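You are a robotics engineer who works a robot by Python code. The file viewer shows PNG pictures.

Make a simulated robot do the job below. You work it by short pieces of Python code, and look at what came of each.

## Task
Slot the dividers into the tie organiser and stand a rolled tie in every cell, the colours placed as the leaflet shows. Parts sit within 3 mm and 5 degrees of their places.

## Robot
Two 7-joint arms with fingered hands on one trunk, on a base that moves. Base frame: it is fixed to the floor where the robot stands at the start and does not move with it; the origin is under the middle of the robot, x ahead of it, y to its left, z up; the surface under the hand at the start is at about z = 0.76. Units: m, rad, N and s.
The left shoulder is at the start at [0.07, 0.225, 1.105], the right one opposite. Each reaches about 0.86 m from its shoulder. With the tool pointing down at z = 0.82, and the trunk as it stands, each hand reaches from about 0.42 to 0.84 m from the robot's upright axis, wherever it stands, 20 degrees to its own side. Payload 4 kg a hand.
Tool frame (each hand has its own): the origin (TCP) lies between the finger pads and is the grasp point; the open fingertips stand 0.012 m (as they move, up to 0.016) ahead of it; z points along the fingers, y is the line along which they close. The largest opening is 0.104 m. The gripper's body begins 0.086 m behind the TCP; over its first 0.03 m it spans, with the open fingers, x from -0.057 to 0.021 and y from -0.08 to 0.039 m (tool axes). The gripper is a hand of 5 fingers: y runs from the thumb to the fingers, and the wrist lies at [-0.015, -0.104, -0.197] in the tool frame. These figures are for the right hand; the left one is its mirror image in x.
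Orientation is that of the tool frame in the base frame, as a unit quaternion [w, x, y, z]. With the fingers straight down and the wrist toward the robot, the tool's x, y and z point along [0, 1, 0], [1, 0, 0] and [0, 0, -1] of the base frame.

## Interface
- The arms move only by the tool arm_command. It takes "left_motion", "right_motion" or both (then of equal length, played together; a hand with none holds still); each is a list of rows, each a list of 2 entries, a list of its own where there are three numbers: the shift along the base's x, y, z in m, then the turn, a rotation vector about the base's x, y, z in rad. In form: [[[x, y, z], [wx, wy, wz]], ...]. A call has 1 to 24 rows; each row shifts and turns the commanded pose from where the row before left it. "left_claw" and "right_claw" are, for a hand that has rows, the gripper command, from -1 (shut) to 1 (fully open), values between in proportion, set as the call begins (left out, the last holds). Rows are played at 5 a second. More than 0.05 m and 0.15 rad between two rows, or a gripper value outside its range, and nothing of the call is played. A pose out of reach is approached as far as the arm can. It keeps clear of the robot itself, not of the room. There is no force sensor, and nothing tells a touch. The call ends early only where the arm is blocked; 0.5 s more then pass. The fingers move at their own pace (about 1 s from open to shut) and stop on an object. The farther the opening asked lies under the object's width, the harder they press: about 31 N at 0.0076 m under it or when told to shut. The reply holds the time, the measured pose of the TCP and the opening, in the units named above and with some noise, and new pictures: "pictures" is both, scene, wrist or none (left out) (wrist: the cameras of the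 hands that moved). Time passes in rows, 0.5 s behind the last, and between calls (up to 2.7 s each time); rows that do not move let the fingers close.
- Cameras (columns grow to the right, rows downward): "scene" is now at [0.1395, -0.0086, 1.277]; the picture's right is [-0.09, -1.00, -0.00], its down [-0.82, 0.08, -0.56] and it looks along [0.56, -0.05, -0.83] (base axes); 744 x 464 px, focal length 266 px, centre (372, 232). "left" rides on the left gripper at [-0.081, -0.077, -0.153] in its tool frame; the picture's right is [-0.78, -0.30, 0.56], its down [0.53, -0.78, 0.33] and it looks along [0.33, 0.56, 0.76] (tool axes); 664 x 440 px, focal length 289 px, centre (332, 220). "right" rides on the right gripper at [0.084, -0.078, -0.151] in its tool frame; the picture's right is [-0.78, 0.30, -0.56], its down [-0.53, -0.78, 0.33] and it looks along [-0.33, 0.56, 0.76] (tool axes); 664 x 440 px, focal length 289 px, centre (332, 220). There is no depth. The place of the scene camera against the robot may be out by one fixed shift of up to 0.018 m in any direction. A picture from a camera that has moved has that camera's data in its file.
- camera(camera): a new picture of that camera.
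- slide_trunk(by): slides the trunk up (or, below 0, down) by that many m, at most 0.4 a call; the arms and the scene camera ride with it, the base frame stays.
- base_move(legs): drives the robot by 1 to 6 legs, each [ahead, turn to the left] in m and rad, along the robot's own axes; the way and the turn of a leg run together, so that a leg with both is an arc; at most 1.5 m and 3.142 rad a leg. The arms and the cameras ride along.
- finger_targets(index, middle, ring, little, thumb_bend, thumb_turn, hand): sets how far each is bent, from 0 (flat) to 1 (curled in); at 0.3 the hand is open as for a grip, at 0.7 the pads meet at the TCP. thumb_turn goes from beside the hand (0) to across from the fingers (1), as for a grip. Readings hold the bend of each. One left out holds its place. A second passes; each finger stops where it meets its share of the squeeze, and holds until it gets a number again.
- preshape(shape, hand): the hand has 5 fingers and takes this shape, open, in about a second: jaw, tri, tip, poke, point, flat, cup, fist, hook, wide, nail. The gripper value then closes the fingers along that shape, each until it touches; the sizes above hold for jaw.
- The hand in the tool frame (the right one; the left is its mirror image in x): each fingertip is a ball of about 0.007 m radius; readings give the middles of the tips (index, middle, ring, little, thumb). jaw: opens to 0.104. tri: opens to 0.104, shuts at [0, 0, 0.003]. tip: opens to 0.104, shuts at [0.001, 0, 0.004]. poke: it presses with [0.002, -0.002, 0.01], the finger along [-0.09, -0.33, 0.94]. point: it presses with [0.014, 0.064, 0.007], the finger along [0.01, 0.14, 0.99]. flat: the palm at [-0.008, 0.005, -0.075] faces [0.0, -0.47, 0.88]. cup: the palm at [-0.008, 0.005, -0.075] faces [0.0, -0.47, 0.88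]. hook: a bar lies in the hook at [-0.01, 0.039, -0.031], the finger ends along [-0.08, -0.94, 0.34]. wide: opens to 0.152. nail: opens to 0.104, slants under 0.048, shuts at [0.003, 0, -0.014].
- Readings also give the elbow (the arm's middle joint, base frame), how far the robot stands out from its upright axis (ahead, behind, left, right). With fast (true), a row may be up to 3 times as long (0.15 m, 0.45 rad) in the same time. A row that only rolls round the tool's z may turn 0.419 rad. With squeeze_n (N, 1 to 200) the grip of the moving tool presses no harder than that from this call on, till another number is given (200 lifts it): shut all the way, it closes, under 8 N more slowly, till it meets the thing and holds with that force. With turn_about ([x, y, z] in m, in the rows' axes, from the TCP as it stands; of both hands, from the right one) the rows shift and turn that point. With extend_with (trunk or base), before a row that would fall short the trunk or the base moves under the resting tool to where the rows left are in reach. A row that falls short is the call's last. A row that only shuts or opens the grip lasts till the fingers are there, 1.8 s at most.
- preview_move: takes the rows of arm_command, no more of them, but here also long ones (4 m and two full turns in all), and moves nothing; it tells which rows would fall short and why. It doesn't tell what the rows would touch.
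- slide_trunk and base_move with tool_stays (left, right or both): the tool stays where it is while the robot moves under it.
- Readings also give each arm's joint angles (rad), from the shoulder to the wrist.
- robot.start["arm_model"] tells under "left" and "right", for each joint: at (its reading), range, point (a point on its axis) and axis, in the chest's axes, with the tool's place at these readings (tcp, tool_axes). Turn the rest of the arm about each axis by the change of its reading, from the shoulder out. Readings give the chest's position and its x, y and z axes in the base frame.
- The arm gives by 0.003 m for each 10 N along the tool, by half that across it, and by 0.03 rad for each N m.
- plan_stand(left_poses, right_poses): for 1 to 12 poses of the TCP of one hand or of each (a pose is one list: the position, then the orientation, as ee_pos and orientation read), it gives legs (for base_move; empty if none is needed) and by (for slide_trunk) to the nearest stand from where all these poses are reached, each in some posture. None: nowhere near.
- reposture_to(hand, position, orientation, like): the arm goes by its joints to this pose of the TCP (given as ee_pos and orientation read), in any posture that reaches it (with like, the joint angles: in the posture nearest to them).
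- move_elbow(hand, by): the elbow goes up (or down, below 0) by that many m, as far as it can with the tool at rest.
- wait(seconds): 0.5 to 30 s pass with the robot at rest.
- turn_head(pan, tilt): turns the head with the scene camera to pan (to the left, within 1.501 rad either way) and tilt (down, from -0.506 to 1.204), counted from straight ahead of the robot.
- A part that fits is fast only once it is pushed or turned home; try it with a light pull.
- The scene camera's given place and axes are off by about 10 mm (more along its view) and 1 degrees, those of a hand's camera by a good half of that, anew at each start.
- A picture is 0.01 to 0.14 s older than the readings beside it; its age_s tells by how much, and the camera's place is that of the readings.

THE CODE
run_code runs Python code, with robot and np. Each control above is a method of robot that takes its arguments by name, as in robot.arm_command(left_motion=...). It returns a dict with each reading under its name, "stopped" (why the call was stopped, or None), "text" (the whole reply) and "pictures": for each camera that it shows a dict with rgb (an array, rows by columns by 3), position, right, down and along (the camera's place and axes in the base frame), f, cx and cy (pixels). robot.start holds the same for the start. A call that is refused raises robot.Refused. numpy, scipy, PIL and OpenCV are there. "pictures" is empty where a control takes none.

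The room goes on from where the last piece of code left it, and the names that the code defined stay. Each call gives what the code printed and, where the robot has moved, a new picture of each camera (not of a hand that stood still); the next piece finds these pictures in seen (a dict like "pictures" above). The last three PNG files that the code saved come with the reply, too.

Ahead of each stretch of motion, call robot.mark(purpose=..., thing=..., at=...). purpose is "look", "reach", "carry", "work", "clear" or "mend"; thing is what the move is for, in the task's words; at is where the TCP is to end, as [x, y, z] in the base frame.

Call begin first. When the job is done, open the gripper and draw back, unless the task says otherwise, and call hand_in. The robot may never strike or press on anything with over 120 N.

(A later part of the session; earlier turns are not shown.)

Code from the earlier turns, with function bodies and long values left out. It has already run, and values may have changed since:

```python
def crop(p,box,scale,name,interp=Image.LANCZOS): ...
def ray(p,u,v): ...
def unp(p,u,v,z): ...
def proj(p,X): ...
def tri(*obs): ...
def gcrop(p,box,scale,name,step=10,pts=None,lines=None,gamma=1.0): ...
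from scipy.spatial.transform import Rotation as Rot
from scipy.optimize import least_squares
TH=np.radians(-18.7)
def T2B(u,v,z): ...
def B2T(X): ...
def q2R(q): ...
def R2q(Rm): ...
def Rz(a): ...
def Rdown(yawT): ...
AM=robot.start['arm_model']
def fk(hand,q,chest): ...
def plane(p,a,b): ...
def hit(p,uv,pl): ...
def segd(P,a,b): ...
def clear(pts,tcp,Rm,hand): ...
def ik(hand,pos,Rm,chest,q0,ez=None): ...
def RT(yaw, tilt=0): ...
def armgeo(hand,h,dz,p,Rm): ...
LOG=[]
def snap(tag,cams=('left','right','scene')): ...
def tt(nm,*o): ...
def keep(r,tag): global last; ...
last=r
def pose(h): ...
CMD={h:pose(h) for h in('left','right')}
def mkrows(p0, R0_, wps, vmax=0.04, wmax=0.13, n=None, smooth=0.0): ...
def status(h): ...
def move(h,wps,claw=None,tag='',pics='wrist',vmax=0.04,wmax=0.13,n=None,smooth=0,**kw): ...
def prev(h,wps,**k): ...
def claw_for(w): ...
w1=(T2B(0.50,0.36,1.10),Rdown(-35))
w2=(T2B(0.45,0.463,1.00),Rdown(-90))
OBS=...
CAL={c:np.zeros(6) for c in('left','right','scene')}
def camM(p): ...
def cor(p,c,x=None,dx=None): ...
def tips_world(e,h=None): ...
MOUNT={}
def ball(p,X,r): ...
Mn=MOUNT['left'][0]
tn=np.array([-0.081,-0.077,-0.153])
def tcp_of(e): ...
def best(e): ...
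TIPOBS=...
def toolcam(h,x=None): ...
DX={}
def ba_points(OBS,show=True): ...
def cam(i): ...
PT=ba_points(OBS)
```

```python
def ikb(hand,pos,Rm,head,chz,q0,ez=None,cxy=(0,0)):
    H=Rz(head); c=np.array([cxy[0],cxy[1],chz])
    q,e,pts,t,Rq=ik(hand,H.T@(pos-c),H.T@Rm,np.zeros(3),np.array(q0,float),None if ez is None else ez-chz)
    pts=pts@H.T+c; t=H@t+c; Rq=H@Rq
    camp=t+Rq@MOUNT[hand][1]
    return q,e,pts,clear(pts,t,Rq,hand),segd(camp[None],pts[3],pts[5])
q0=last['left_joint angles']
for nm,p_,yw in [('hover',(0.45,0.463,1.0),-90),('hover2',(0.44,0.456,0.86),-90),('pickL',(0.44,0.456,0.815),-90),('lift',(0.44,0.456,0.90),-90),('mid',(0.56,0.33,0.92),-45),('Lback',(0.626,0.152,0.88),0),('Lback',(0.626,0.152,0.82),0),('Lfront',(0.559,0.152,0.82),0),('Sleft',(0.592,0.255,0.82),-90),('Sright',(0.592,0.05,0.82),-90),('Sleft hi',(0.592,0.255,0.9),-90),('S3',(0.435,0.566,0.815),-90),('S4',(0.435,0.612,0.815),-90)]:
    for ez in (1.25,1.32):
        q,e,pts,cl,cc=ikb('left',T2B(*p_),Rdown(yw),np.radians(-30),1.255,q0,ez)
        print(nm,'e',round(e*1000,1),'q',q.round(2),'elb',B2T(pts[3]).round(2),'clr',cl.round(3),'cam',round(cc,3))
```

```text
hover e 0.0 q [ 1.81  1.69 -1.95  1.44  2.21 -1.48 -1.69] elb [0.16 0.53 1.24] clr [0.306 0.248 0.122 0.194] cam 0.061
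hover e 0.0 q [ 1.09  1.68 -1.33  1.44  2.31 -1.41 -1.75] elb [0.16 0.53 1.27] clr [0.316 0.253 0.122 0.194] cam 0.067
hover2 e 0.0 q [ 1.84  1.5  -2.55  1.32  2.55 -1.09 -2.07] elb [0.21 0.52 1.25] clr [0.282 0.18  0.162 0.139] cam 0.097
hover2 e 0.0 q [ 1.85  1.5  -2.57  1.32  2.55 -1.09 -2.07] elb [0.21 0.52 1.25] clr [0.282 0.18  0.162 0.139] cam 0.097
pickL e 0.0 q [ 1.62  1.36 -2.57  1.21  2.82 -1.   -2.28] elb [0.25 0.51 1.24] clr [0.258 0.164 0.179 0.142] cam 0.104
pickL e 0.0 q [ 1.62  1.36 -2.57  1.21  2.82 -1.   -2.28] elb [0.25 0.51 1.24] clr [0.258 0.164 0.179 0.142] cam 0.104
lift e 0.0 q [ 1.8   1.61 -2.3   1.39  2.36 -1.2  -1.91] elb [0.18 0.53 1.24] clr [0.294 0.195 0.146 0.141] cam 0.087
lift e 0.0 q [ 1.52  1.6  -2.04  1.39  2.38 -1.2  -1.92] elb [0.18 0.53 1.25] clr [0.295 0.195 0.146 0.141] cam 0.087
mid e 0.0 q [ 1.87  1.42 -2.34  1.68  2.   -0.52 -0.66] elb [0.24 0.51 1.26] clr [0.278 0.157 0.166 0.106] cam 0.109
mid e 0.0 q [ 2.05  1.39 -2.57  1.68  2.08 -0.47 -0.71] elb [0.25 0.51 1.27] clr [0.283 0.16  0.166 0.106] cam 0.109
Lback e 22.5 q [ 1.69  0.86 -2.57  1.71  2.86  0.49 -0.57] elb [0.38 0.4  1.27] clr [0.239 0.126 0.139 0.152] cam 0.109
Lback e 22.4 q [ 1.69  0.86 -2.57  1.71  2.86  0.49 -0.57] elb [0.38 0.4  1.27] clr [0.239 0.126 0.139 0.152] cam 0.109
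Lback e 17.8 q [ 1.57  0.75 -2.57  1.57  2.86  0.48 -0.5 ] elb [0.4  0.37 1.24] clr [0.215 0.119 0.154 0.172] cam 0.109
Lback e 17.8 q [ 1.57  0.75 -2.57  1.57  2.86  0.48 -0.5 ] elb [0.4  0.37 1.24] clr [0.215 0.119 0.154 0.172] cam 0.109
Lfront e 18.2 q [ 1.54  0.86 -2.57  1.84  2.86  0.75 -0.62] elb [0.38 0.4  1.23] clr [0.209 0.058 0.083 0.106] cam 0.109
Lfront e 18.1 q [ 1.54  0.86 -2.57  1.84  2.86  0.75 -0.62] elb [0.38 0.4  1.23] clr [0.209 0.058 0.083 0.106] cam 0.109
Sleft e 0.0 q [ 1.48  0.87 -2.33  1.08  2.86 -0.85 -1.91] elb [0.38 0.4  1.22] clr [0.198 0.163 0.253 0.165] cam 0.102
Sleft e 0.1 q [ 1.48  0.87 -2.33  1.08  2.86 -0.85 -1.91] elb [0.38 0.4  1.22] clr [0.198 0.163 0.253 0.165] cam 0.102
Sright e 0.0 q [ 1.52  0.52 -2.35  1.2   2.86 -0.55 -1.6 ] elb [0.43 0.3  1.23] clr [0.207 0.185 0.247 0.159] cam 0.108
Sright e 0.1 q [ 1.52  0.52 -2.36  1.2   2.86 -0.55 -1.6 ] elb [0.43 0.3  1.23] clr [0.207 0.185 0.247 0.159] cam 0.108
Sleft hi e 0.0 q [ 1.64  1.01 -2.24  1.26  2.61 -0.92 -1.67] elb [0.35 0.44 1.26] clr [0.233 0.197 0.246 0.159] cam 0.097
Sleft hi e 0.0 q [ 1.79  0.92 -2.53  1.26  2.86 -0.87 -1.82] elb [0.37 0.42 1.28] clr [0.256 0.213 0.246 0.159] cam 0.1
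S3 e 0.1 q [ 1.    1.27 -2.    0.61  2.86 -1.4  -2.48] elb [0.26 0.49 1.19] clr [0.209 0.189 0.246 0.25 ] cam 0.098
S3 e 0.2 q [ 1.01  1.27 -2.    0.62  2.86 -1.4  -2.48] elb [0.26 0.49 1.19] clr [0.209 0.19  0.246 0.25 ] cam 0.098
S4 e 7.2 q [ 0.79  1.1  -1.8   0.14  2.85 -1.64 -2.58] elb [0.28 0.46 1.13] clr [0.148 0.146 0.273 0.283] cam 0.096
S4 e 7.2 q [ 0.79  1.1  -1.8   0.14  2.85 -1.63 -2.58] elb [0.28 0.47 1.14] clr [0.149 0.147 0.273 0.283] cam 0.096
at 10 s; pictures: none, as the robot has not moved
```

```python
def rv(a,t): return Rot.from_rotvec(np.asarray(a)*t).as_matrix()
def sub2(a1,a2,p,q):
    # angles t1,t2 with R(a1,t1)R(a2,t2)p=q
    d=a1@a2; al=(d*(a2@p)-a1@q)/(d*d-1); be=(d*(a1@q)-a2@p)/(d*d-1); cr=np.cross(a1,a2)
    g2=(p@p-al*al-be*be-2*al*be*d)/(cr@cr); out=[]
    if g2<-1e-6: return out
    for g in (np.sqrt(max(g2,0)),-np.sqrt(max(g2,0))):
        c=al*a1+be*a2+g*cr; out.append((sub1(a1,c,q),sub1(a2,p,c)))
    return out
def sub1(a,p,q):
    p=p-a*(a@p);q=q-a*(a@q); return np.arctan2(a@np.cross(p,q),p@q)
def three(a,Rm):
    out=[]
    for t1,t2 in sub2(a[0],a[1],a[2],Rm@a[2]):
        Rr=(rv(a[0],t1)@rv(a[1],t2)).T@Rm; v=np.cross(a[2],[0.3,0.5,0.8]); out.append((t1,t2,sub1(a[2],v,Rr@v)))
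    return out
def aik(hand,pos,Rm,head,chz,ph,cxy=(0,0)):
    m=AM[hand]; A=np.array(m['axis']);A=A/np.linalg.norm(A,axis=1)[:,None];Pt=np.array(m['point']);at=np.array(m['at']);rg=np.array(m['range']);sg=1 if hand=='left' else -1
    H=Rz(head);c=np.array([cxy[0],cxy[1],chz]); p=H.T@(pos-c); Rt=H.T@Rm@np.array(m['tool_axes'])
    W=p+Rt@(Pt[5]-np.array(m['tcp'])); Sh=Pt[1]; E0=Pt[3];W0=Pt[5]
    a=np.linalg.norm(E0-Sh);b=np.linalg.norm(W0-E0);d=np.linalg.norm(W-Sh)
    if d>=a+b: return []
    ang=lambda d_:np.pi-np.arccos((a*a+b*b-d_*d_)/(2*a*b))
    t4=ang(d)-ang(np.linalg.norm(W0-Sh)); W1=E0+rv(A[3],t4)@(W0-E0)
    n=(W-Sh)/d;l=(a*a-b*b+d*d)/(2*d);r=np.sqrt(a*a-l*l);side=np.cross([0,0,1],n)*sg;side/=np.linalg.norm(side);up=np.cross(n,side)*sg
    E=Sh+n*l+r*(np.cos(np.radians(ph))*side+np.sin(np.radians(ph))*up)
    R3=Rot.align_vectors([E-Sh,W-Sh],[E0-Sh,W1-Sh])[0].as_matrix(); out=[]
    for s3 in three(A[:3],R3):
        for w3 in three(A[4:],(R3@rv(A[3],t4)).T@Rt):
            q=at+np.array([*s3,t4,*w3]); mid=rg.mean(1); q=(q-mid+np.pi)%(2*np.pi)-np.pi+mid
            mg=np.minimum(q-rg[:,0],rg[:,1]-q).min()
            if mg>0:
                pts=np.array([Sh,Sh,Sh,E,E,W,W])@H.T+c
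                out.append((q,mg,clear(pts,pos,Rm,hand),segd((pos+Rm@MOUNT[hand][1])[None],pts[3],pts[5]),pts[3]))
    return out
def table(hand,poses,head,chz,phs=(0,15,30,45,60,75)):
    for nm,p_,Rm in poses:
        print(nm)
        for ph in phs:
            for q,mg,cl,cc,E in aik(hand,T2B(*p_),Rm,np.radians(head),chz,ph): print('   ph',ph,q.round(2),'mg',round(mg,2),'clr',cl.round(3),'cam',round(cc,3),'ez',round(E[2],3))
table('left',[('pickL',(0.44,0.456,0.815),Rdown(-90)),('Lback',(0.626,0.152,0.82),Rdown(0)),('Lfront',(0.559,0.152,0.82),Rdown(0)),('Sleft',(0.592,0.255,0.82),Rdown(-90))],-30,1.255)
```

```text
pickL
   ph 0 [-0.16  1.19 -0.09  1.21  1.95 -1.35 -1.89] mg 0.66 clr [0.234 0.148 0.179 0.142] cam 0.079 ez 1.128
   ph 0 [-0.16  1.19 -0.09  1.21 -1.19  1.35  1.25] mg 0.66 clr [0.234 0.148 0.179 0.142] cam 0.079 ez 1.128
   ph 15 [-0.04  1.33 -0.43  1.21  2.18 -1.22 -1.97] mg 0.68 clr [0.245 0.156 0.179 0.142] cam 0.088 ez 1.167
   ph 15 [-0.04  1.33 -0.43  1.21 -0.96  1.22  1.18] mg 0.79 clr [0.245 0.156 0.179 0.142] cam 0.088 ez 1.167
   ph 30 [ 0.52  1.43 -1.19  1.21  2.44 -1.1  -2.08] mg 0.42 clr [0.253 0.161 0.179 0.142] cam 0.096 ez 1.203
   ph 30 [ 0.52  1.43 -1.19  1.21 -0.7   1.1   1.06] mg 0.91 clr [0.253 0.161 0.179 0.142] cam 0.096 ez 1.203
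   ph 45 [ 1.46  1.4  -2.35  1.21  2.72 -1.02 -2.23] mg 0.14 clr [0.257 0.164 0.179 0.142] cam 0.102 ez 1.234
   ph 45 [ 1.46  1.4  -2.35  1.21 -0.42  1.02  0.91] mg 0.22 clr [0.257 0.164 0.179 0.142] cam 0.102 ez 1.234
Lback
   ph 0 [ 0.99  0.85 -1.49  1.6   0.5  -0.96  1.32] mg 0.91 clr [0.105 0.085 0.162 0.194] cam 0.109 ez 1.129
   ph 0 [ 0.99  0.85 -1.49  1.6  -2.64  0.96 -1.82] mg 0.22 clr [0.105 0.085 0.162 0.194] cam 0.109 ez 1.129
   ph 15 [ 1.26  0.83 -1.89  1.6   0.55 -0.86  1.53] mg 0.68 clr [0.155 0.118 0.162 0.194] cam 0.109 ez 1.178
   ph 15 [ 1.26  0.83 -1.89  1.6  -2.6   0.86 -1.61] mg 0.27 clr [0.155 0.118 0.162 0.194] cam 0.109 ez 1.178
   ph 30 [ 1.49  0.75 -2.24  1.6   0.57 -0.76  1.76] mg 0.33 clr [0.202 0.138 0.162 0.194] cam 0.109 ez 1.223
   ph 30 [ 1.49  0.75 -2.24  1.6  -2.58  0.76 -1.38] mg 0.29 clr [0.202 0.138 0.162 0.194] cam 0.109 ez 1.223
   ph 45 [ 1.65  0.61 -2.53  1.6   0.55 -0.65  2.01] mg 0.04 clr [0.235 0.148 0.162 0.194] cam 0.109 ez 1.261
   ph 45 [ 1.65  0.61 -2.53  1.6  -2.59  0.65 -1.13] mg 0.04 clr [0.235 0.148 0.162 0.194] cam 0.109 ez 1.261
Lfront
   ph 0 [ 0.9   0.95 -1.49  1.85  0.37 -1.07  1.45] mg 0.67 clr [0.111 0.058 0.095 0.13 ] cam 0.109 ez 1.127
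   ph 0 [ 0.9   0.95 -1.49  1.85 -2.77  1.07 -1.69] mg 0.09 clr [0.111 0.058 0.095 0.13 ] cam 0.109 ez 1.127
   ph 15 [ 1.24  0.92 -1.93  1.85  0.4  -0.98  1.69] mg 0.63 clr [0.155 0.08  0.095 0.13 ] cam 0.109 ez 1.179
   ph 15 [ 1.24  0.92 -1.93  1.85 -2.74  0.98 -1.45] mg 0.12 clr [0.155 0.08  0.095 0.13 ] cam 0.109 ez 1.179
   ph 30 [ 1.51  0.81 -2.3   1.85  0.41 -0.9   1.93] mg 0.26 clr [0.205 0.09  0.095 0.13 ] cam 0.109 ez 1.227
   ph 30 [ 1.51  0.81 -2.3   1.85 -2.73  0.9  -1.21] mg 0.13 clr [0.205 0.09  0.095 0.13 ] cam 0.109 ez 1.227
Sleft
   ph 0 [ 0.9   0.95 -1.22  1.08  2.03 -1.1  -1.56] mg 0.83 clr [0.114 0.091 0.253 0.165] cam 0.088 ez 1.131
   ph 0 [ 0.9   0.95 -1.22  1.08 -1.11  1.1   1.58] mg 0.9 clr [0.114 0.091 0.253 0.165] cam 0.088 ez 1.131
   ph 15 [ 1.12  0.97 -1.63  1.08  2.3  -0.99 -1.65] mg 0.56 clr [0.145 0.119 0.253 0.165] cam 0.095 ez 1.166
   ph 15 [ 1.12  0.97 -1.63  1.08 -0.84  0.99  1.49] mg 0.93 clr [0.145 0.119 0.253 0.165] cam 0.095 ez 1.166
   ph 30 [ 1.34  0.93 -2.04  1.08  2.6  -0.9  -1.78] mg 0.26 clr [0.175 0.145 0.253 0.165] cam 0.099 ez 1.198
   ph 30 [ 1.34  0.93 -2.04  1.08 -0.54  0.9   1.36] mg 0.53 clr [0.175 0.145 0.253 0.165] cam 0.099 ez 1.198
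   ph 45 [ 1.51  0.86 -2.4   1.08 -0.21  0.85  1.19] mg 0.17 clr [0.203 0.167 0.253 0.165] cam 0.103 ez 1.226
at 10 s; pictures: none, as the robot has not moved
```

```python
r=keep(robot.base_move(legs=[[0.0,-0.52]],tool_stays='both'),'turn'); print(r['text']); status('left'); status('right')
r=keep(robot.turn_head(pan=0.62,tilt=0.93),'head')
PD=snap('L_d',('left','right'))
```

```text
clock: 15.6
left_ee_pos: [0.5769, 0.2911, 1.0011]
left_orientation: [0.001, 0.985, -0.17, 0.001]
left_opening: 0.0196
left_shape: tri
left_bend: [0.62, 0.63, 0.95, 0.96, 0.62, 1.0]
left_fingertips: [[-0.0089, 0.0175, 0.0045], [0.0089, 0.0164, 0.004], [0.0251, -0.0073, -0.0553], [0.0359, -0.0074, -0.0623], [-0.0006, -0.0169, 0.0024]]
left_joint angles: [2.372, 1.742, -2.389, 1.443, 2.098, -1.571, -1.639]
left_elbow: [0.3187, 0.4529, 1.2141]
right_ee_pos: [0.3505, -0.3732, 1.1646]
right_orientation: [-0.002, 0.709, 0.705, -0.001]
right_opening: 0.1039
right_shape: jaw
right_bend: [0.3, 0.3, 0.3, 0.3, 0.3, 0.97]
right_fingertips: [[0.0061, 0.0577, 0.003], [-0.0107, 0.0591, 0.005], [-0.0282, 0.0592, 0.0002], [-0.0425, 0.0571, -0.019], [-0.0004, -0.0593, 0.0018]]
right_joint angles: [-0.449, 2.539, 0.525, 2.093, 1.918, -0.487, 0.576]
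right_elbow: [-0.0257, -0.454, 1.4963]
trunk travel left (down, up): [-0.75, 0.19]
robot x, y, heading: [0.0003, 0.0013, -0.524]
stands out: [0.572, 0.27, 0.706, 0.48]
chest position: [0.0009, -0.0004, 1.2542]
chest axes: [[0.864, -0.5035, -0.0001], [0.5035, 0.864, -0.0004], [0.0003, 0.0003, 1.0]]
head pan, tilt: [-0.094, 0.976]
left T [0.4531 0.4607 1.0011] err [ 3.1 -2.3  1.1] rot err deg [-0.09 -0.13 -0.88] open 0.0196 
   elbow [0.1567 0.5312 1.2141] leaf clr [0.289 0.238 0.123 0.194] q [2.372, 1.742, -2.389, 1.443, 2.098, -1.571, -1.639] chest z 1.2542 stopped None
right T [ 0.4516 -0.2411  1.1646] err [-2.6 -3.3 -0.4] rot err deg [ 0.05  0.1  -0.32] open 0.1039 
   elbow [ 0.1212 -0.4383  1.4963] leaf clr [0.455 0.418 0.259 0.328] q [-0.449, 2.539, 0.525, 2.093, 1.918, -0.487, 0.576] chest z 1.2542 stopped None
at 17 s; pictures: scene, right
```

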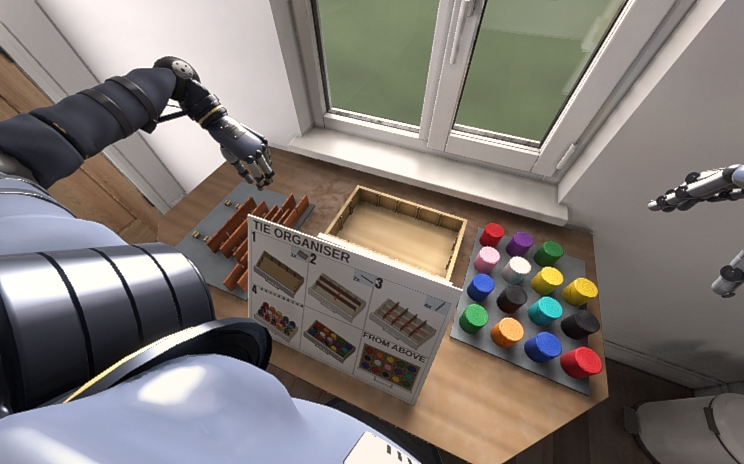

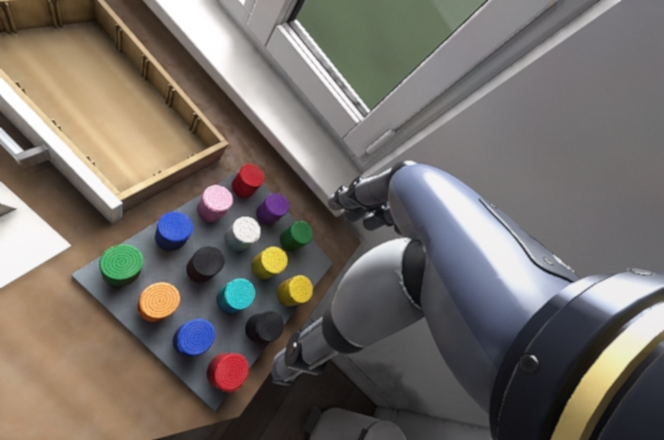

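```python
for i,e in enumerate(LOG[10:],10): print(i,e['tag'],e['cam'])
iL=[i for i,e in enumerate(LOG) if e['cam']=='left'][-1]; iR=[i for i,e in enumerate(LOG) if e['cam']=='right'][-1]; iS=[i for i,e in enumerate(LOG) if e['cam']=='scene'][-1]
AP=np.array(list(PT.values()))
gcrop(cam(iL),(225,60,664,440),3.2,'a.png',20,pts=proj(cam(iL),AP))
gcrop(cam(iR),(0,100,260,270),5,'b.png',20,pts=proj(cam(iR),AP))
gcrop(cam(iS),(200,170,480,310),5,'c.png',20,pts=proj(cam(iS),AP))
```

```text
10 L_c left
11 turn scene
12 head scene
13 L_d left
14 L_d right
at 17 s; pictures: a.png, b.png, c.png
```

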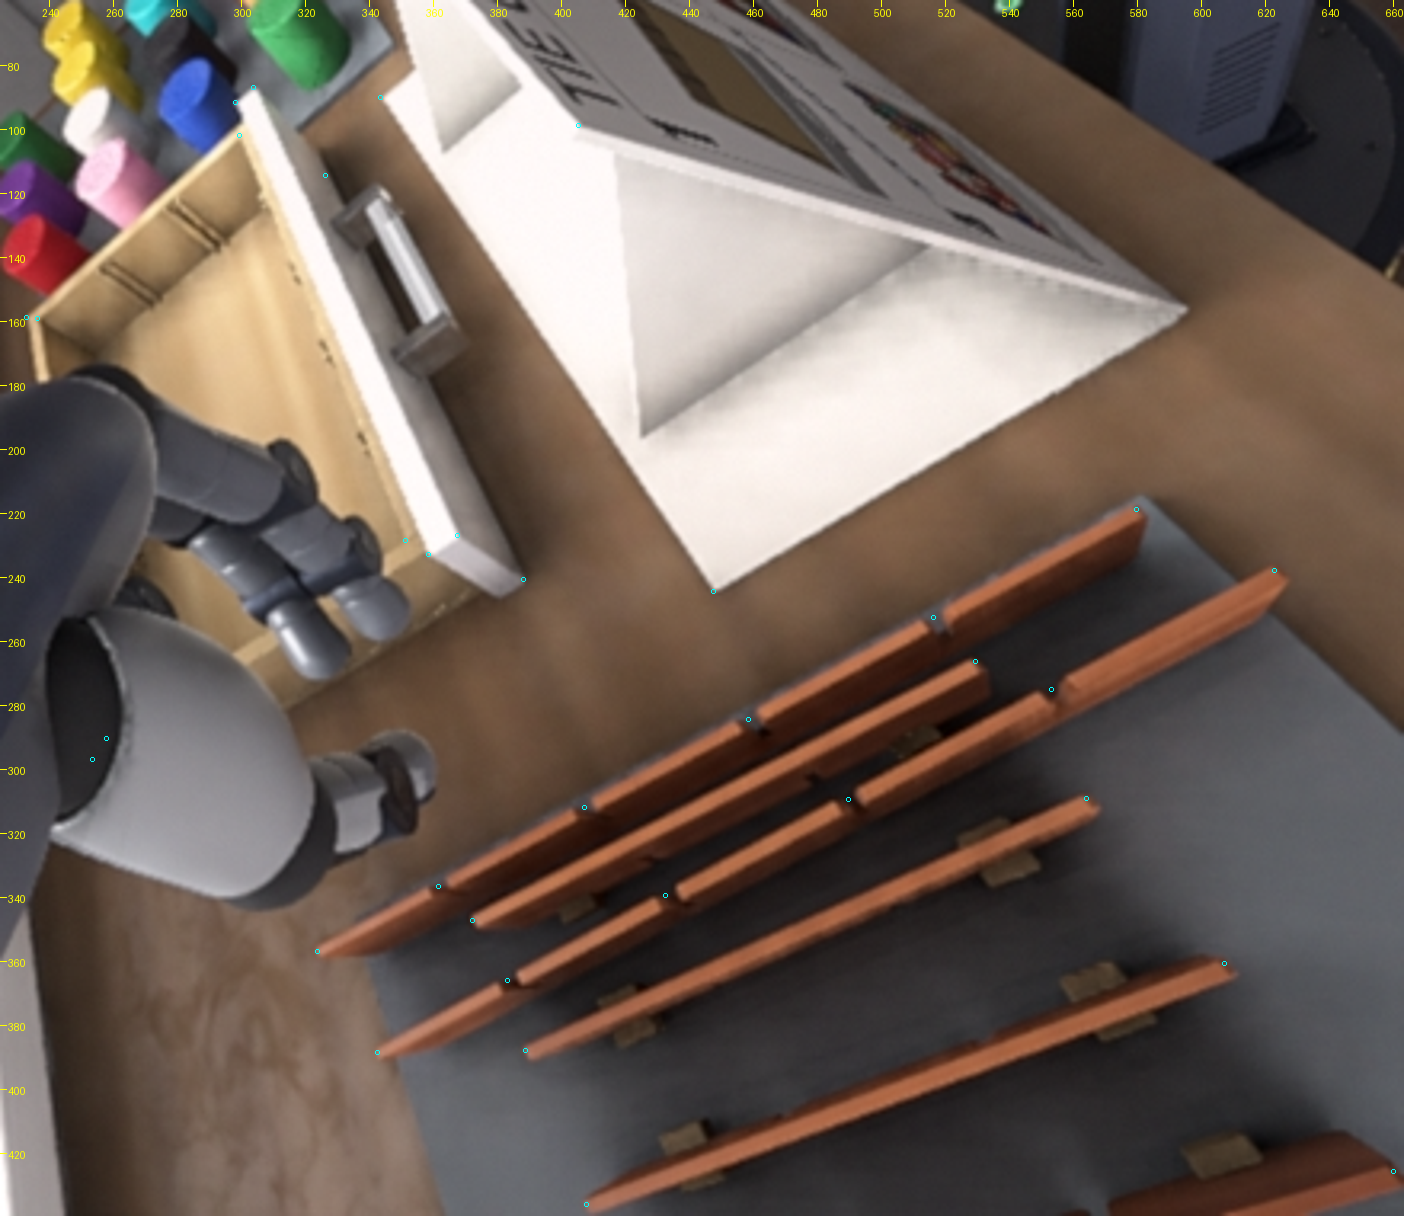

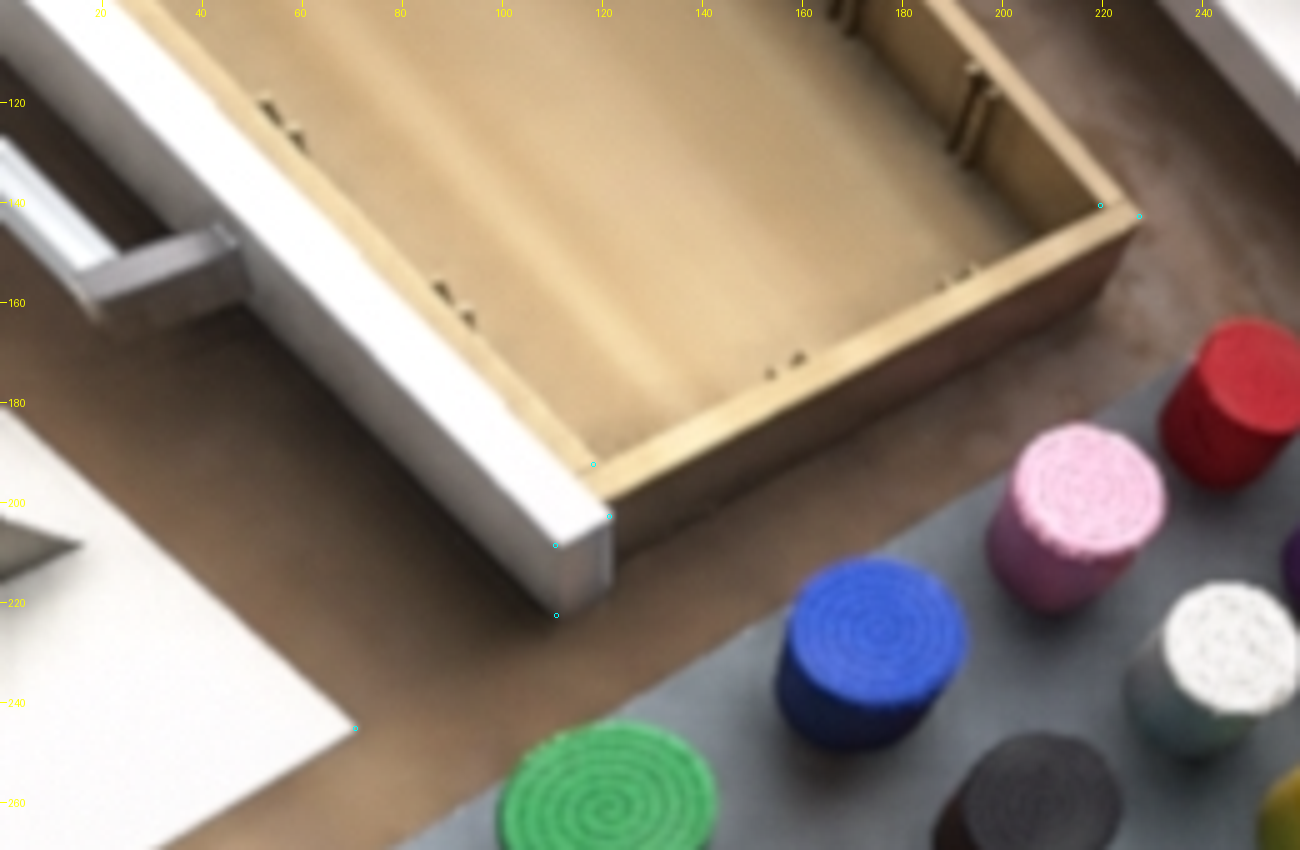

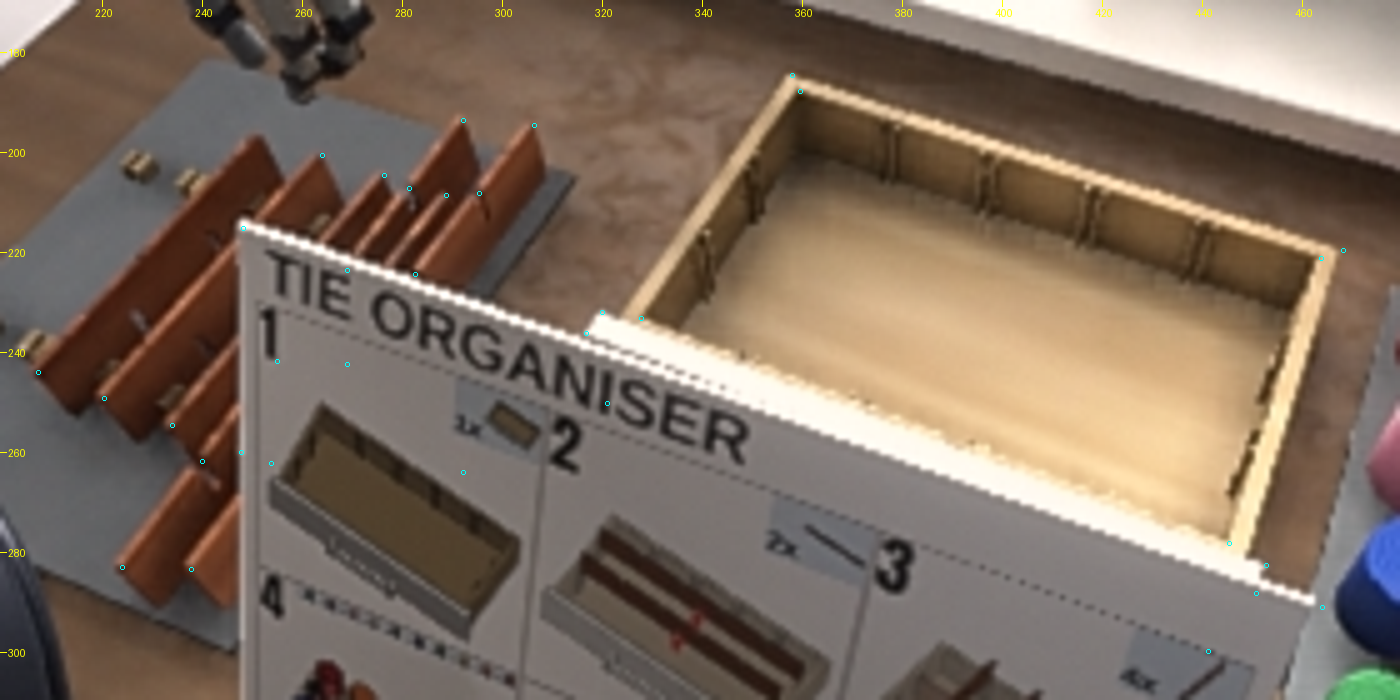

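```python
def li(c): return [i for i,e in enumerate(LOG) if e['cam']==c][-1]
def est(h): return tcp_of(LOG[li(h)])
CMD['left']=est('left')
def RTb(yaw,roll=0.0,tilt=0.0):
    # yaw of tool y in the table frame; roll about tool x; tilt about tool y
    return Rdown(yaw)@Rot.from_rotvec([np.radians(roll),0,0]).as_matrix()@Rot.from_rotvec([0,np.radians(tilt),0]).as_matrix()
Rg=RTb(-90+1.39,4.0); print(B2T(Rg.T))
wh=(T2B(0.4407,0.4574-0.003,0.85),Rg)
prev('left',[wh],vmax=0.03)
robot.mark(purpose='reach',thing='first long divider',at=T2B(0.4407,0.454,0.816).tolist())
r=move('left',[wh],claw=claw_for(0.009),tag='L1_hover',vmax=0.03)
print(r['left_fingertips'],r['left_bend'], B2T(est('left')[0]))
i=li('left'); gcrop(cam(i),(230,150,560,420),4.2,'a.png',20,pts=proj(cam(i),AP))
```

```text
[[ 0.9997  0.0243  0.    ]
 [ 0.0242 -0.9973 -0.0698]
 [-0.0017  0.0697 -0.9976]]
every row is in reach
left fingertips at the last pose, as now bent (base frame): [[0.548, 0.275, 0.845], [0.566, 0.27, 0.845], [0.587, 0.284, 0.906], [0.598, 0.281, 0.913], [0.567, 0.305, 0.848]]
left T [0.4399 0.4541 0.8497] err [-0.8 -0.3 -0.3] rot err deg [ 0.18 -0.05 -0.07] open 0.0086 
   elbow [0.2082 0.5257 1.2408] leaf clr [0.28  0.168 0.158 0.124] q [1.798, 1.534, -2.473, 1.388, 2.416, -1.019, -1.957] chest z 1.2511 stopped None
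[[-0.0095, 0.0118, 0.0039], [0.0093, 0.0111, 0.0038], [0.0251, -0.0073, -0.0553], [0.0373, -0.0075, -0.062], [0.0004, -0.013, 0.0029]] [0.66, 0.67, 0.95, 0.97, 0.66, 1.0] [0.4409 0.4549 0.8494]
at 19 s; pictures: scene, left, a.png
```

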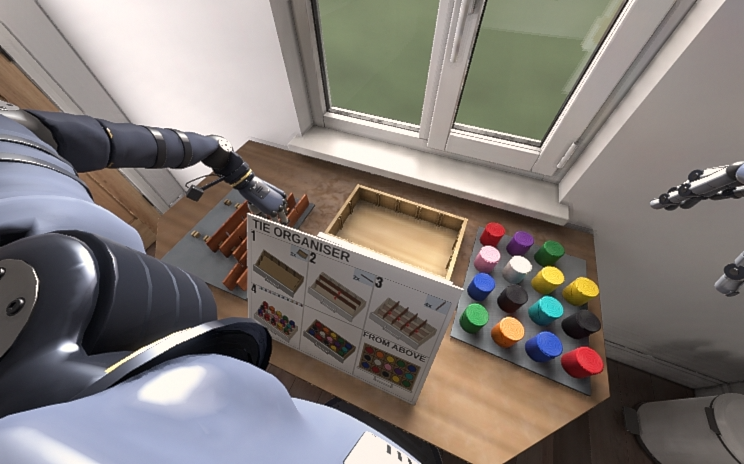

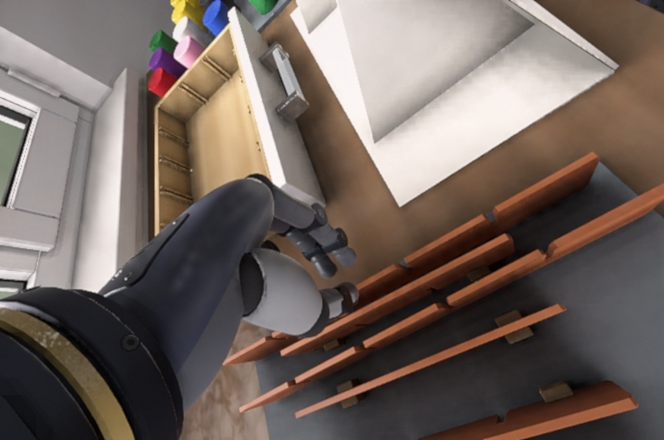

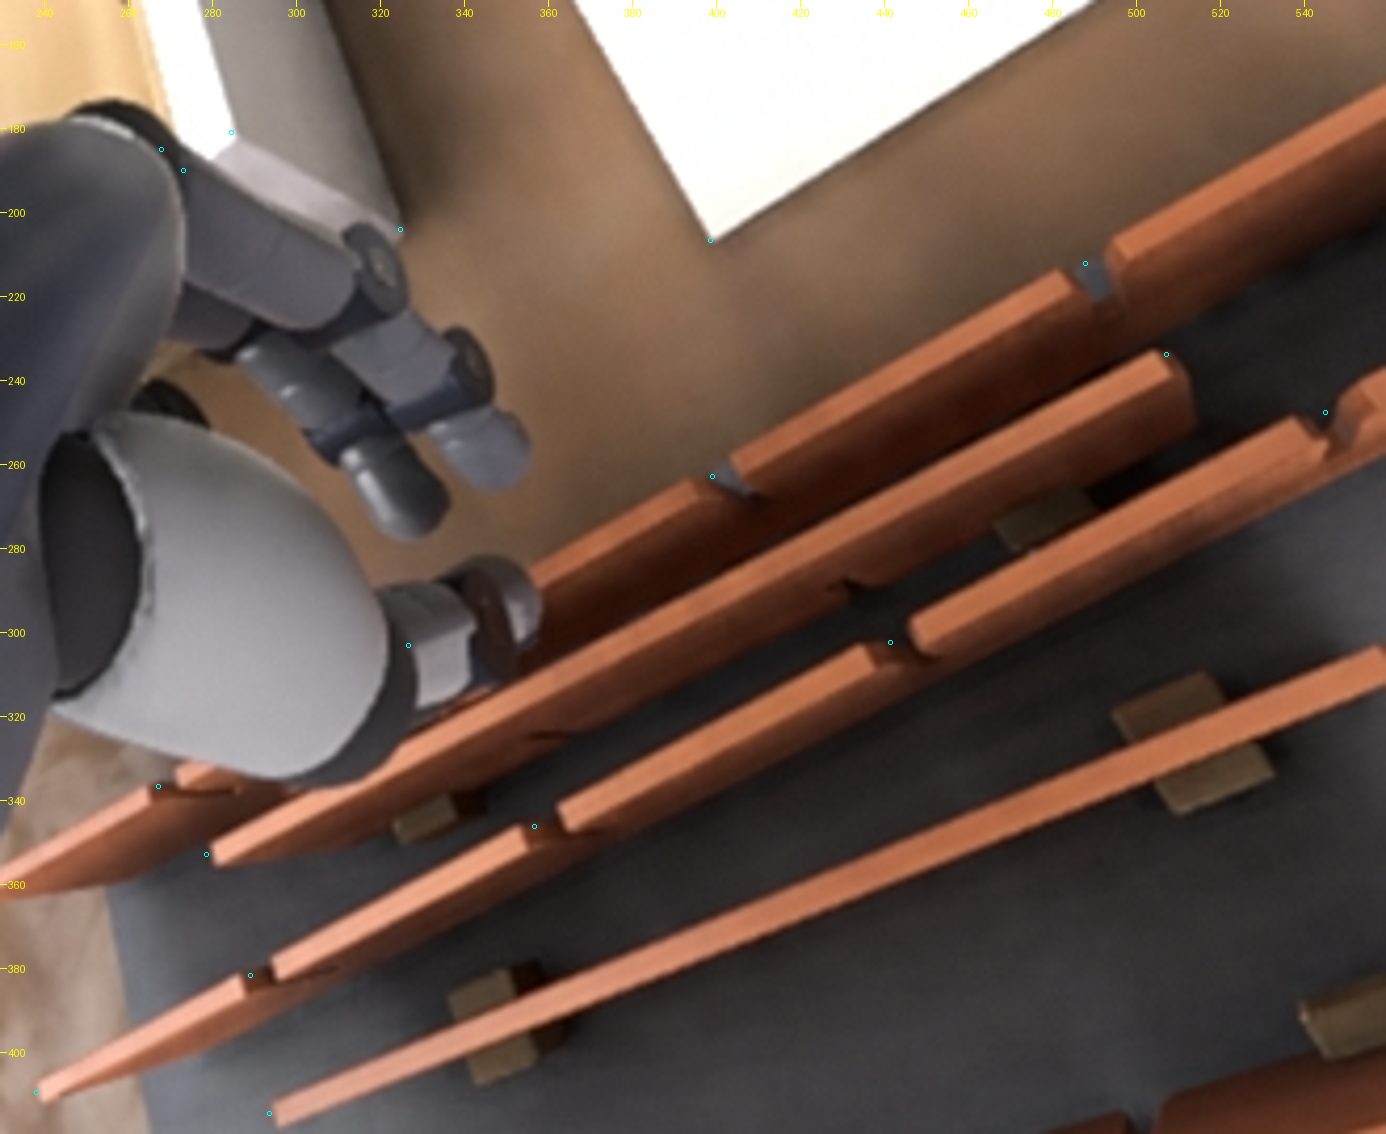

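```python
iH=li('left')
OBS[iH]=dict(L1s3=(400,263.3),L1s4=(489,212.8),L1s1=(269,336.6),L2s1=(291.4,382.1),L2s2=(359,346.6),L2s3=(441.9,303.1),L2s4=(546,248.3),L2f=(239.5,409.5),S1f=(280.7,353.5),S1n=(507.6,235.5),S2f=(295,415),STL=(399.3,207.1),PLf=(285.2,182.1),PLfb=(326.2,205.9))
PT=ba_points(OBS); AP=np.array(list(PT.values()))
def avgpic(c,n=6):
    i=li(c); ims=[np.array(LOG[i]['p']['rgb'],float)]+[np.array(robot.camera(camera=c)['pictures'][c]['rgb'],float) for _ in range(n-1)]
    LOG[i]['p']['rgb']=np.mean(ims,0); LOG[i].pop('best',None); return i
from scipy.ndimage import map_coordinates
def samp(p,uv):
    a=np.asarray(p['rgb'],float); return np.stack([map_coordinates(a[...,k],[uv[...,1],uv[...,0]],order=1,mode='nearest') for k in range(3)],-1)
def ortho(p,u0,u1,v0,v1,z,res=0.0002):
    us=np.arange(u1,u0,-res); vs=np.arange(v1,v0,-res); U,V=np.meshgrid(us,vs,indexing='ij')
    X=np.stack([np.cos(TH)*U-np.sin(TH)*V,np.sin(TH)*U+np.cos(TH)*V,np.full_like(U,z)],-1)
    return samp(p,proj(p,X)),us,vs
avgpic('left')
zt=np.mean([PT[k][2] for k in PT if k[:3] in('L1s','L2s')]); print(zt)
for u_ in (0.36,0.385,0.425):
    im,us,vs=ortho(cam(iH),u_-0.004,u_+0.004,0.445,0.53,zt,0.0001)
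    pr=im[...,0].mean(0); g=np.gradient(pr)
    from scipy.signal import find_peaks
    print(u_,[(round(vs[k],4),round(g[k],1)) for k in find_peaks(np.abs(g),height=2.0,distance=12)[0]])
```

```text
left [-0.   -0.07 -0.31] [ -5.3  -4.1 -10.4] sd [0.12 0.11 0.18] [0.5 0.7 1.2]
right [-0.35  0.37  0.79] [ 8.1 -2.6 -3.4] sd [0.28 0.3  0.36] [3.  3.  2.2]
scene [ 0.14 -0.15  0.41] [ 2.4  1.4 13.1] sd [0.15 0.2  0.2 ] [2.8 2.  1.9]
BLi [0.696  0.3178 0.8196] [1.3 0.8 1.7]
BLo [0.7038 0.3269 0.8241] [1.3 0.8 1.7]
BRi [ 0.6894 -0.0172  0.822 ] [1.7 1.2 1.7]
BRo [ 0.7002 -0.0277  0.8216] [1.7 1.3 1.7]
FLi [0.4951 0.3207 0.8233] [0.7 0.6 1.6]
FRi [ 0.4895 -0.0136  0.823 ] [1.5 1.3 1.7]
L1f [0.6055 0.4616 0.816 ] [0.8 0.7 1.3]
L1n [0.2754 0.4536 0.8154] [1.  1.  1.4]
L1s1 [0.542  0.4601 0.8169] [0.7 0.6 1.2]
L1s2 [0.4739 0.4587 0.8177] [0.7 0.6 1.6]
L1s3 [0.4068 0.457  0.8169] [0.7 0.6 1.2]
L1s4 [0.3393 0.4551 0.8172] [0.8 0.8 1.4]
L2f [0.5911 0.5045 0.8165] [0.8 0.7 1.2]
L2n [0.2621 0.4857 0.8158] [1.  1.  1.4]
L2s1 [0.5281 0.5007 0.8175] [0.8 0.7 1.3]
L2s2 [0.4611 0.4968 0.8167] [0.7 0.6 1.3]
L2s3 [0.3931 0.4931 0.8174] [0.7 0.7 1.2]
L2s4 [0.326  0.4891 0.8171] [0.9 0.8 1.5]
LTL [0.3535 0.3879 1.0226] [0.7 0.9 1.1]
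LTR [ 0.3643 -0.0324  1.0199] [2.6 2.2 3.6]
PLb [0.4851 0.3388 0.8312] [0.6 0.6 1.2]
PLf [0.4694 0.3391 0.8321] [0.6 0.6 1.1]
PLfb [0.4694 0.3387 0.7603] [0.7 0.8 1.6]
PRb [ 0.4801 -0.0321  0.8315] [1.5 1.3 1.6]
PRf [ 0.4644 -0.0315  0.8305] [1.5 1.4 1.6]
PRfb [ 0.4677 -0.0245  0.7468] [2.8 2.3 7.5]
S1f [0.5329 0.4772 0.8172] [0.7 0.6 1.2]
S1n [0.3382 0.4732 0.8177] [0.8 0.8 1.4]
S2f [0.5322 0.5228 0.8167] [0.8 0.7 1.3]
S2n [0.3374 0.5189 0.817 ] [0.9 0.8 1.3]
S3f [0.5314 0.5689 0.8156] [1.  0.8 1.6]
S3n [0.3363 0.5646 0.817 ] [1.  0.9 1.4]
S4n [0.3355 0.6114 0.8148] [1.1 0.9 1.5]
STL [0.3965 0.3905 0.7619] [0.7 0.7 1.2]
STR [ 0.4049 -0.0278  0.7637] [1.5 1.6 2. ]
2 rms 0.26 {}
3 rms 0.31 {'S1f': [0.0, 1.1]}
7 rms 0.24 {}
10 rms 0.24 {}
1 rms 0.21 {}
4 rms 0.21 {}
0 rms 0.25 {}
5 rms 0.25 {}
15 rms 0.15 {}
left rms 0.8 {0: [1.0, -0.2], 2: [-1.4, 0.2], 4: [-1.1, -1.3]}
0.8171696050433574
0.36 [(np.float64(0.5268), np.float64(5.4)), (np.float64(0.5217), np.float64(11.6)), (np.float64(0.5174), np.float64(-11.1)), (np.float64(0.5122), np.float64(-2.9)), (np.float64(0.4985), np.float64(2.6)), (np.float64(0.4933), np.float64(5.9)), (np.float64(0.489), np.float64(-10.6)), (np.float64(0.4757), np.float64(6.2)), (np.float64(0.4713), np.float64(-9.9)), (np.float64(0.4578), np.float64(6.1)), (np.float64(0.4535), np.float64(-6.0))]
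0.385 [(np.float64(0.5222), np.float64(12.4)), (np.float64(0.5178), np.float64(-10.7)), (np.float64(0.4999), np.float64(2.4)), (np.float64(0.4961), np.float64(2.1)), (np.float64(0.4947), np.float64(5.3)), (np.float64(0.4904), np.float64(-10.0)), (np.float64(0.4762), np.float64(5.5)), (np.float64(0.4717), np.float64(-9.2)), (np.float64(0.4584), np.float64(4.9)), (np.float64(0.4541), np.float64(-5.2))]
0.425 [(np.float64(0.523), np.float64(11.7)), (np.float64(0.5186), np.float64(-9.7)), (np.float64(0.5022), np.float64(2.4)), (np.float64(0.4971), np.float64(6.1)), (np.float64(0.4926), np.float64(-9.5)), (np.float64(0.477), np.float64(5.8)), (np.float64(0.4725), np.float64(-8.6)), (np.float64(0.4593), np.float64(4.7)), (np.float64(0.455), np.float64(-4.4))]
at 19 s; pictures: none, as the robot has not moved
```

```python
r=move('left',[(T2B(0.4407,0.4541,0.826),Rg),(T2B(0.4407,0.4541,0.8192),Rg),(T2B(0.4407,0.4523,0.8132),Rg)],tag='L1_down',vmax=0.007)
print(r['left_fingertips'], B2T(est('left')[0]))
i=li('left'); gcrop(cam(i),(200,110,620,420),3.3,'a.png',20,pts=proj(cam(i),AP))
```

```text
left T [0.4398 0.4526 0.8123] err [-0.9  0.3 -0.9] rot err deg [ 0.05  0.04 -0.07] open 0.0087 
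   elbow [0.2304 0.516  1.2324] leaf clr [0.264 0.156 0.169 0.126] q [1.522, 1.452, -2.332, 1.319, 2.553, -0.944, -2.07] chest z 1.2496 stopped None
[[-0.0095, 0.0118, 0.0039], [0.0093, 0.0111, 0.0038], [0.0251, -0.0073, -0.0553], [0.0373, -0.0075, -0.062], [0.0004, -0.013, 0.0029]] [0.4404 0.453  0.8126]
at 21 s; pictures: scene, left, a.png
```

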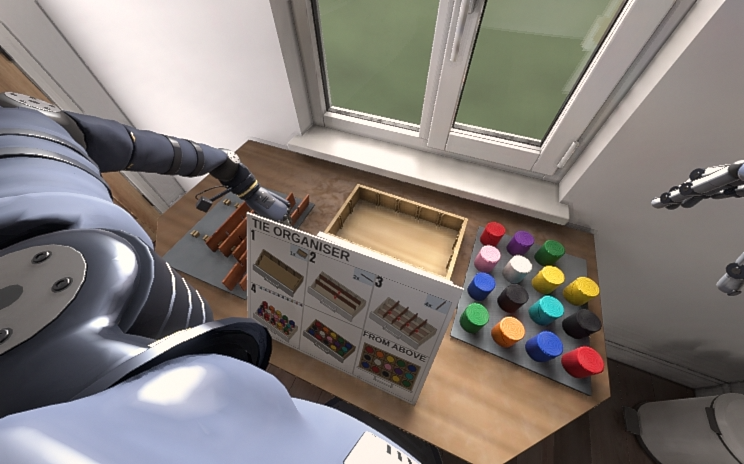

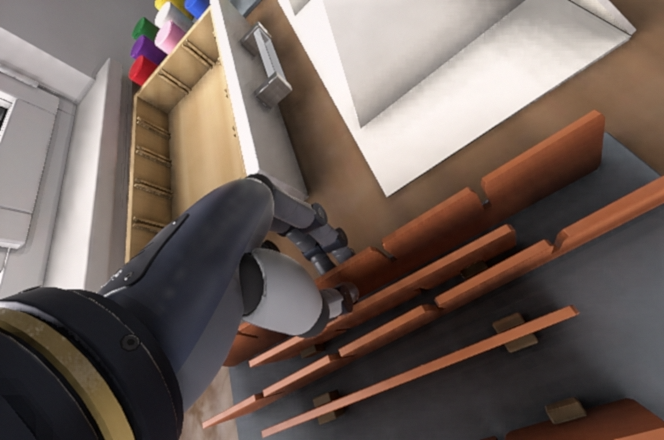

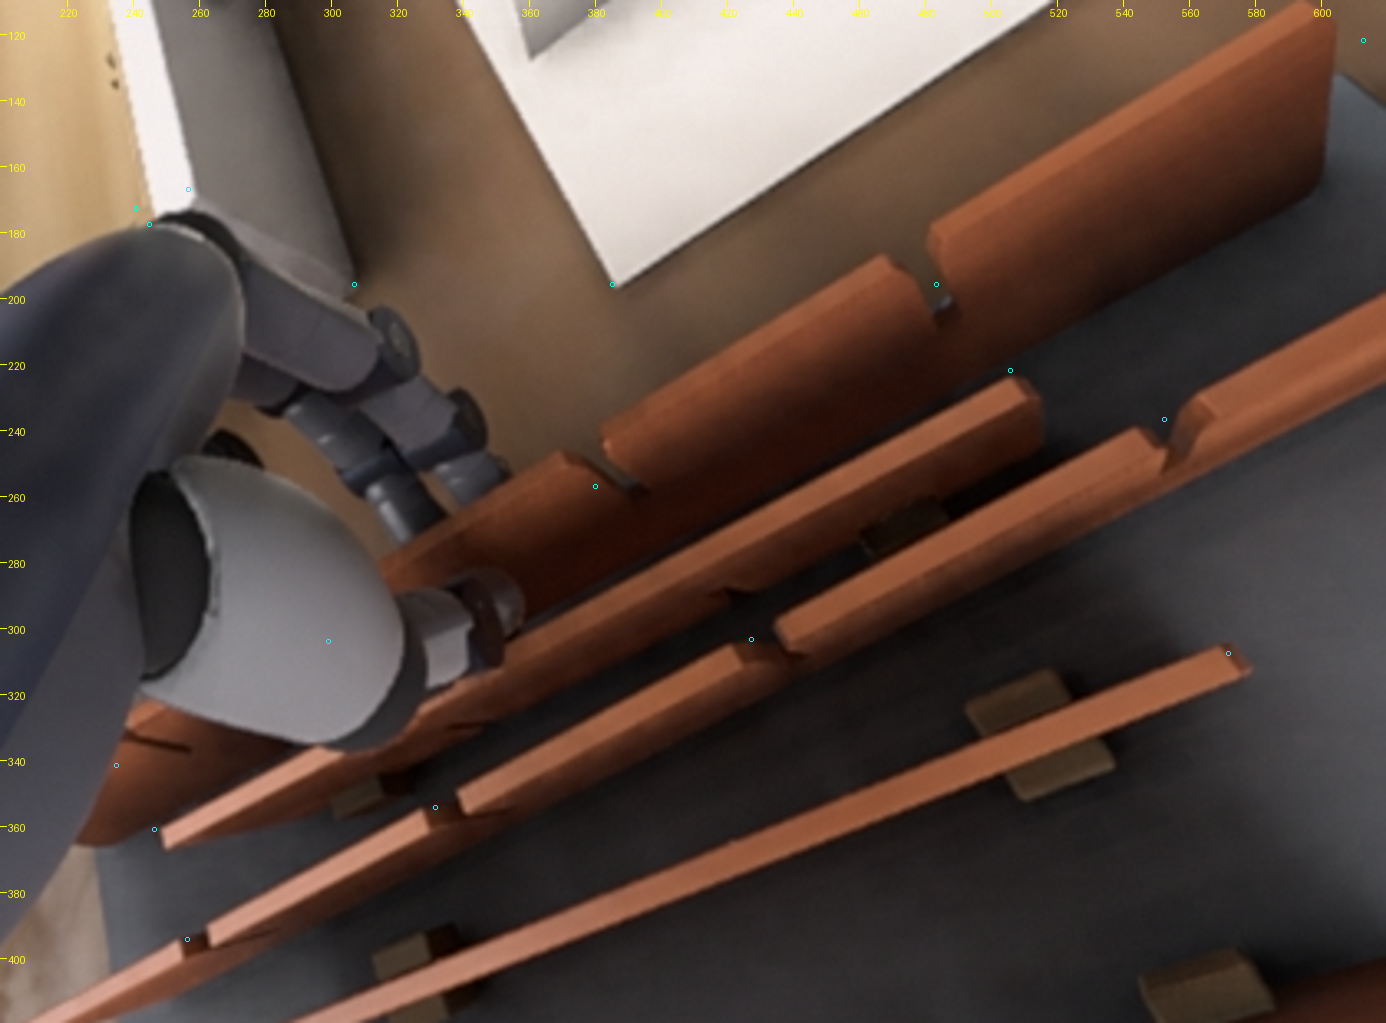

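```python
r=move('left',[(T2B(0.4407,0.4533,0.8132),Rg)],claw=-1,tag='L1_grip',n=3)
print(r['left_fingertips'],r['left_bend'])
i=li('left'); gcrop(cam(i),(200,110,620,420),3.3,'a.png',20)
if 0.0005<r['left_opening']<0.007:
    robot.mark(purpose='carry',thing='first long divider',at=T2B(0.626,0.152,0.817).tolist())
    r=move('left',[(T2B(0.4407,0.4533,0.83),Rg),(T2B(0.45,0.4533,0.895),Rg)],tag='L1_lift',vmax=0.02)
    print(r['left_fingertips'],r['left_bend'])
    i=li('left'); gcrop(cam(i),(200,90,664,420),3,'b.png',20)
```

```text
left T [0.4397 0.4522 0.813 ] err [-1.  -1.1 -0.2] rot err deg [ 0.05  0.04 -0.07] open 0.0 
   elbow [0.2252 0.5164 1.2286] leaf clr [0.263 0.155 0.169 0.125] q [1.436, 1.463, -2.231, 1.321, 2.529, -0.949, -2.058] chest z 1.2492 stopped None
[[-0.0091, 0.0067, 0.0045], [0.0079, 0.0075, 0.0045], [0.0246, -0.0076, -0.0617], [0.0362, -0.0071, -0.0683], [-0.0003, -0.0055, 0.002]] [0.7, 0.7, 1.0, 1.0, 0.7, 1.0]
at 22 s; pictures: scene, left, a.png
```

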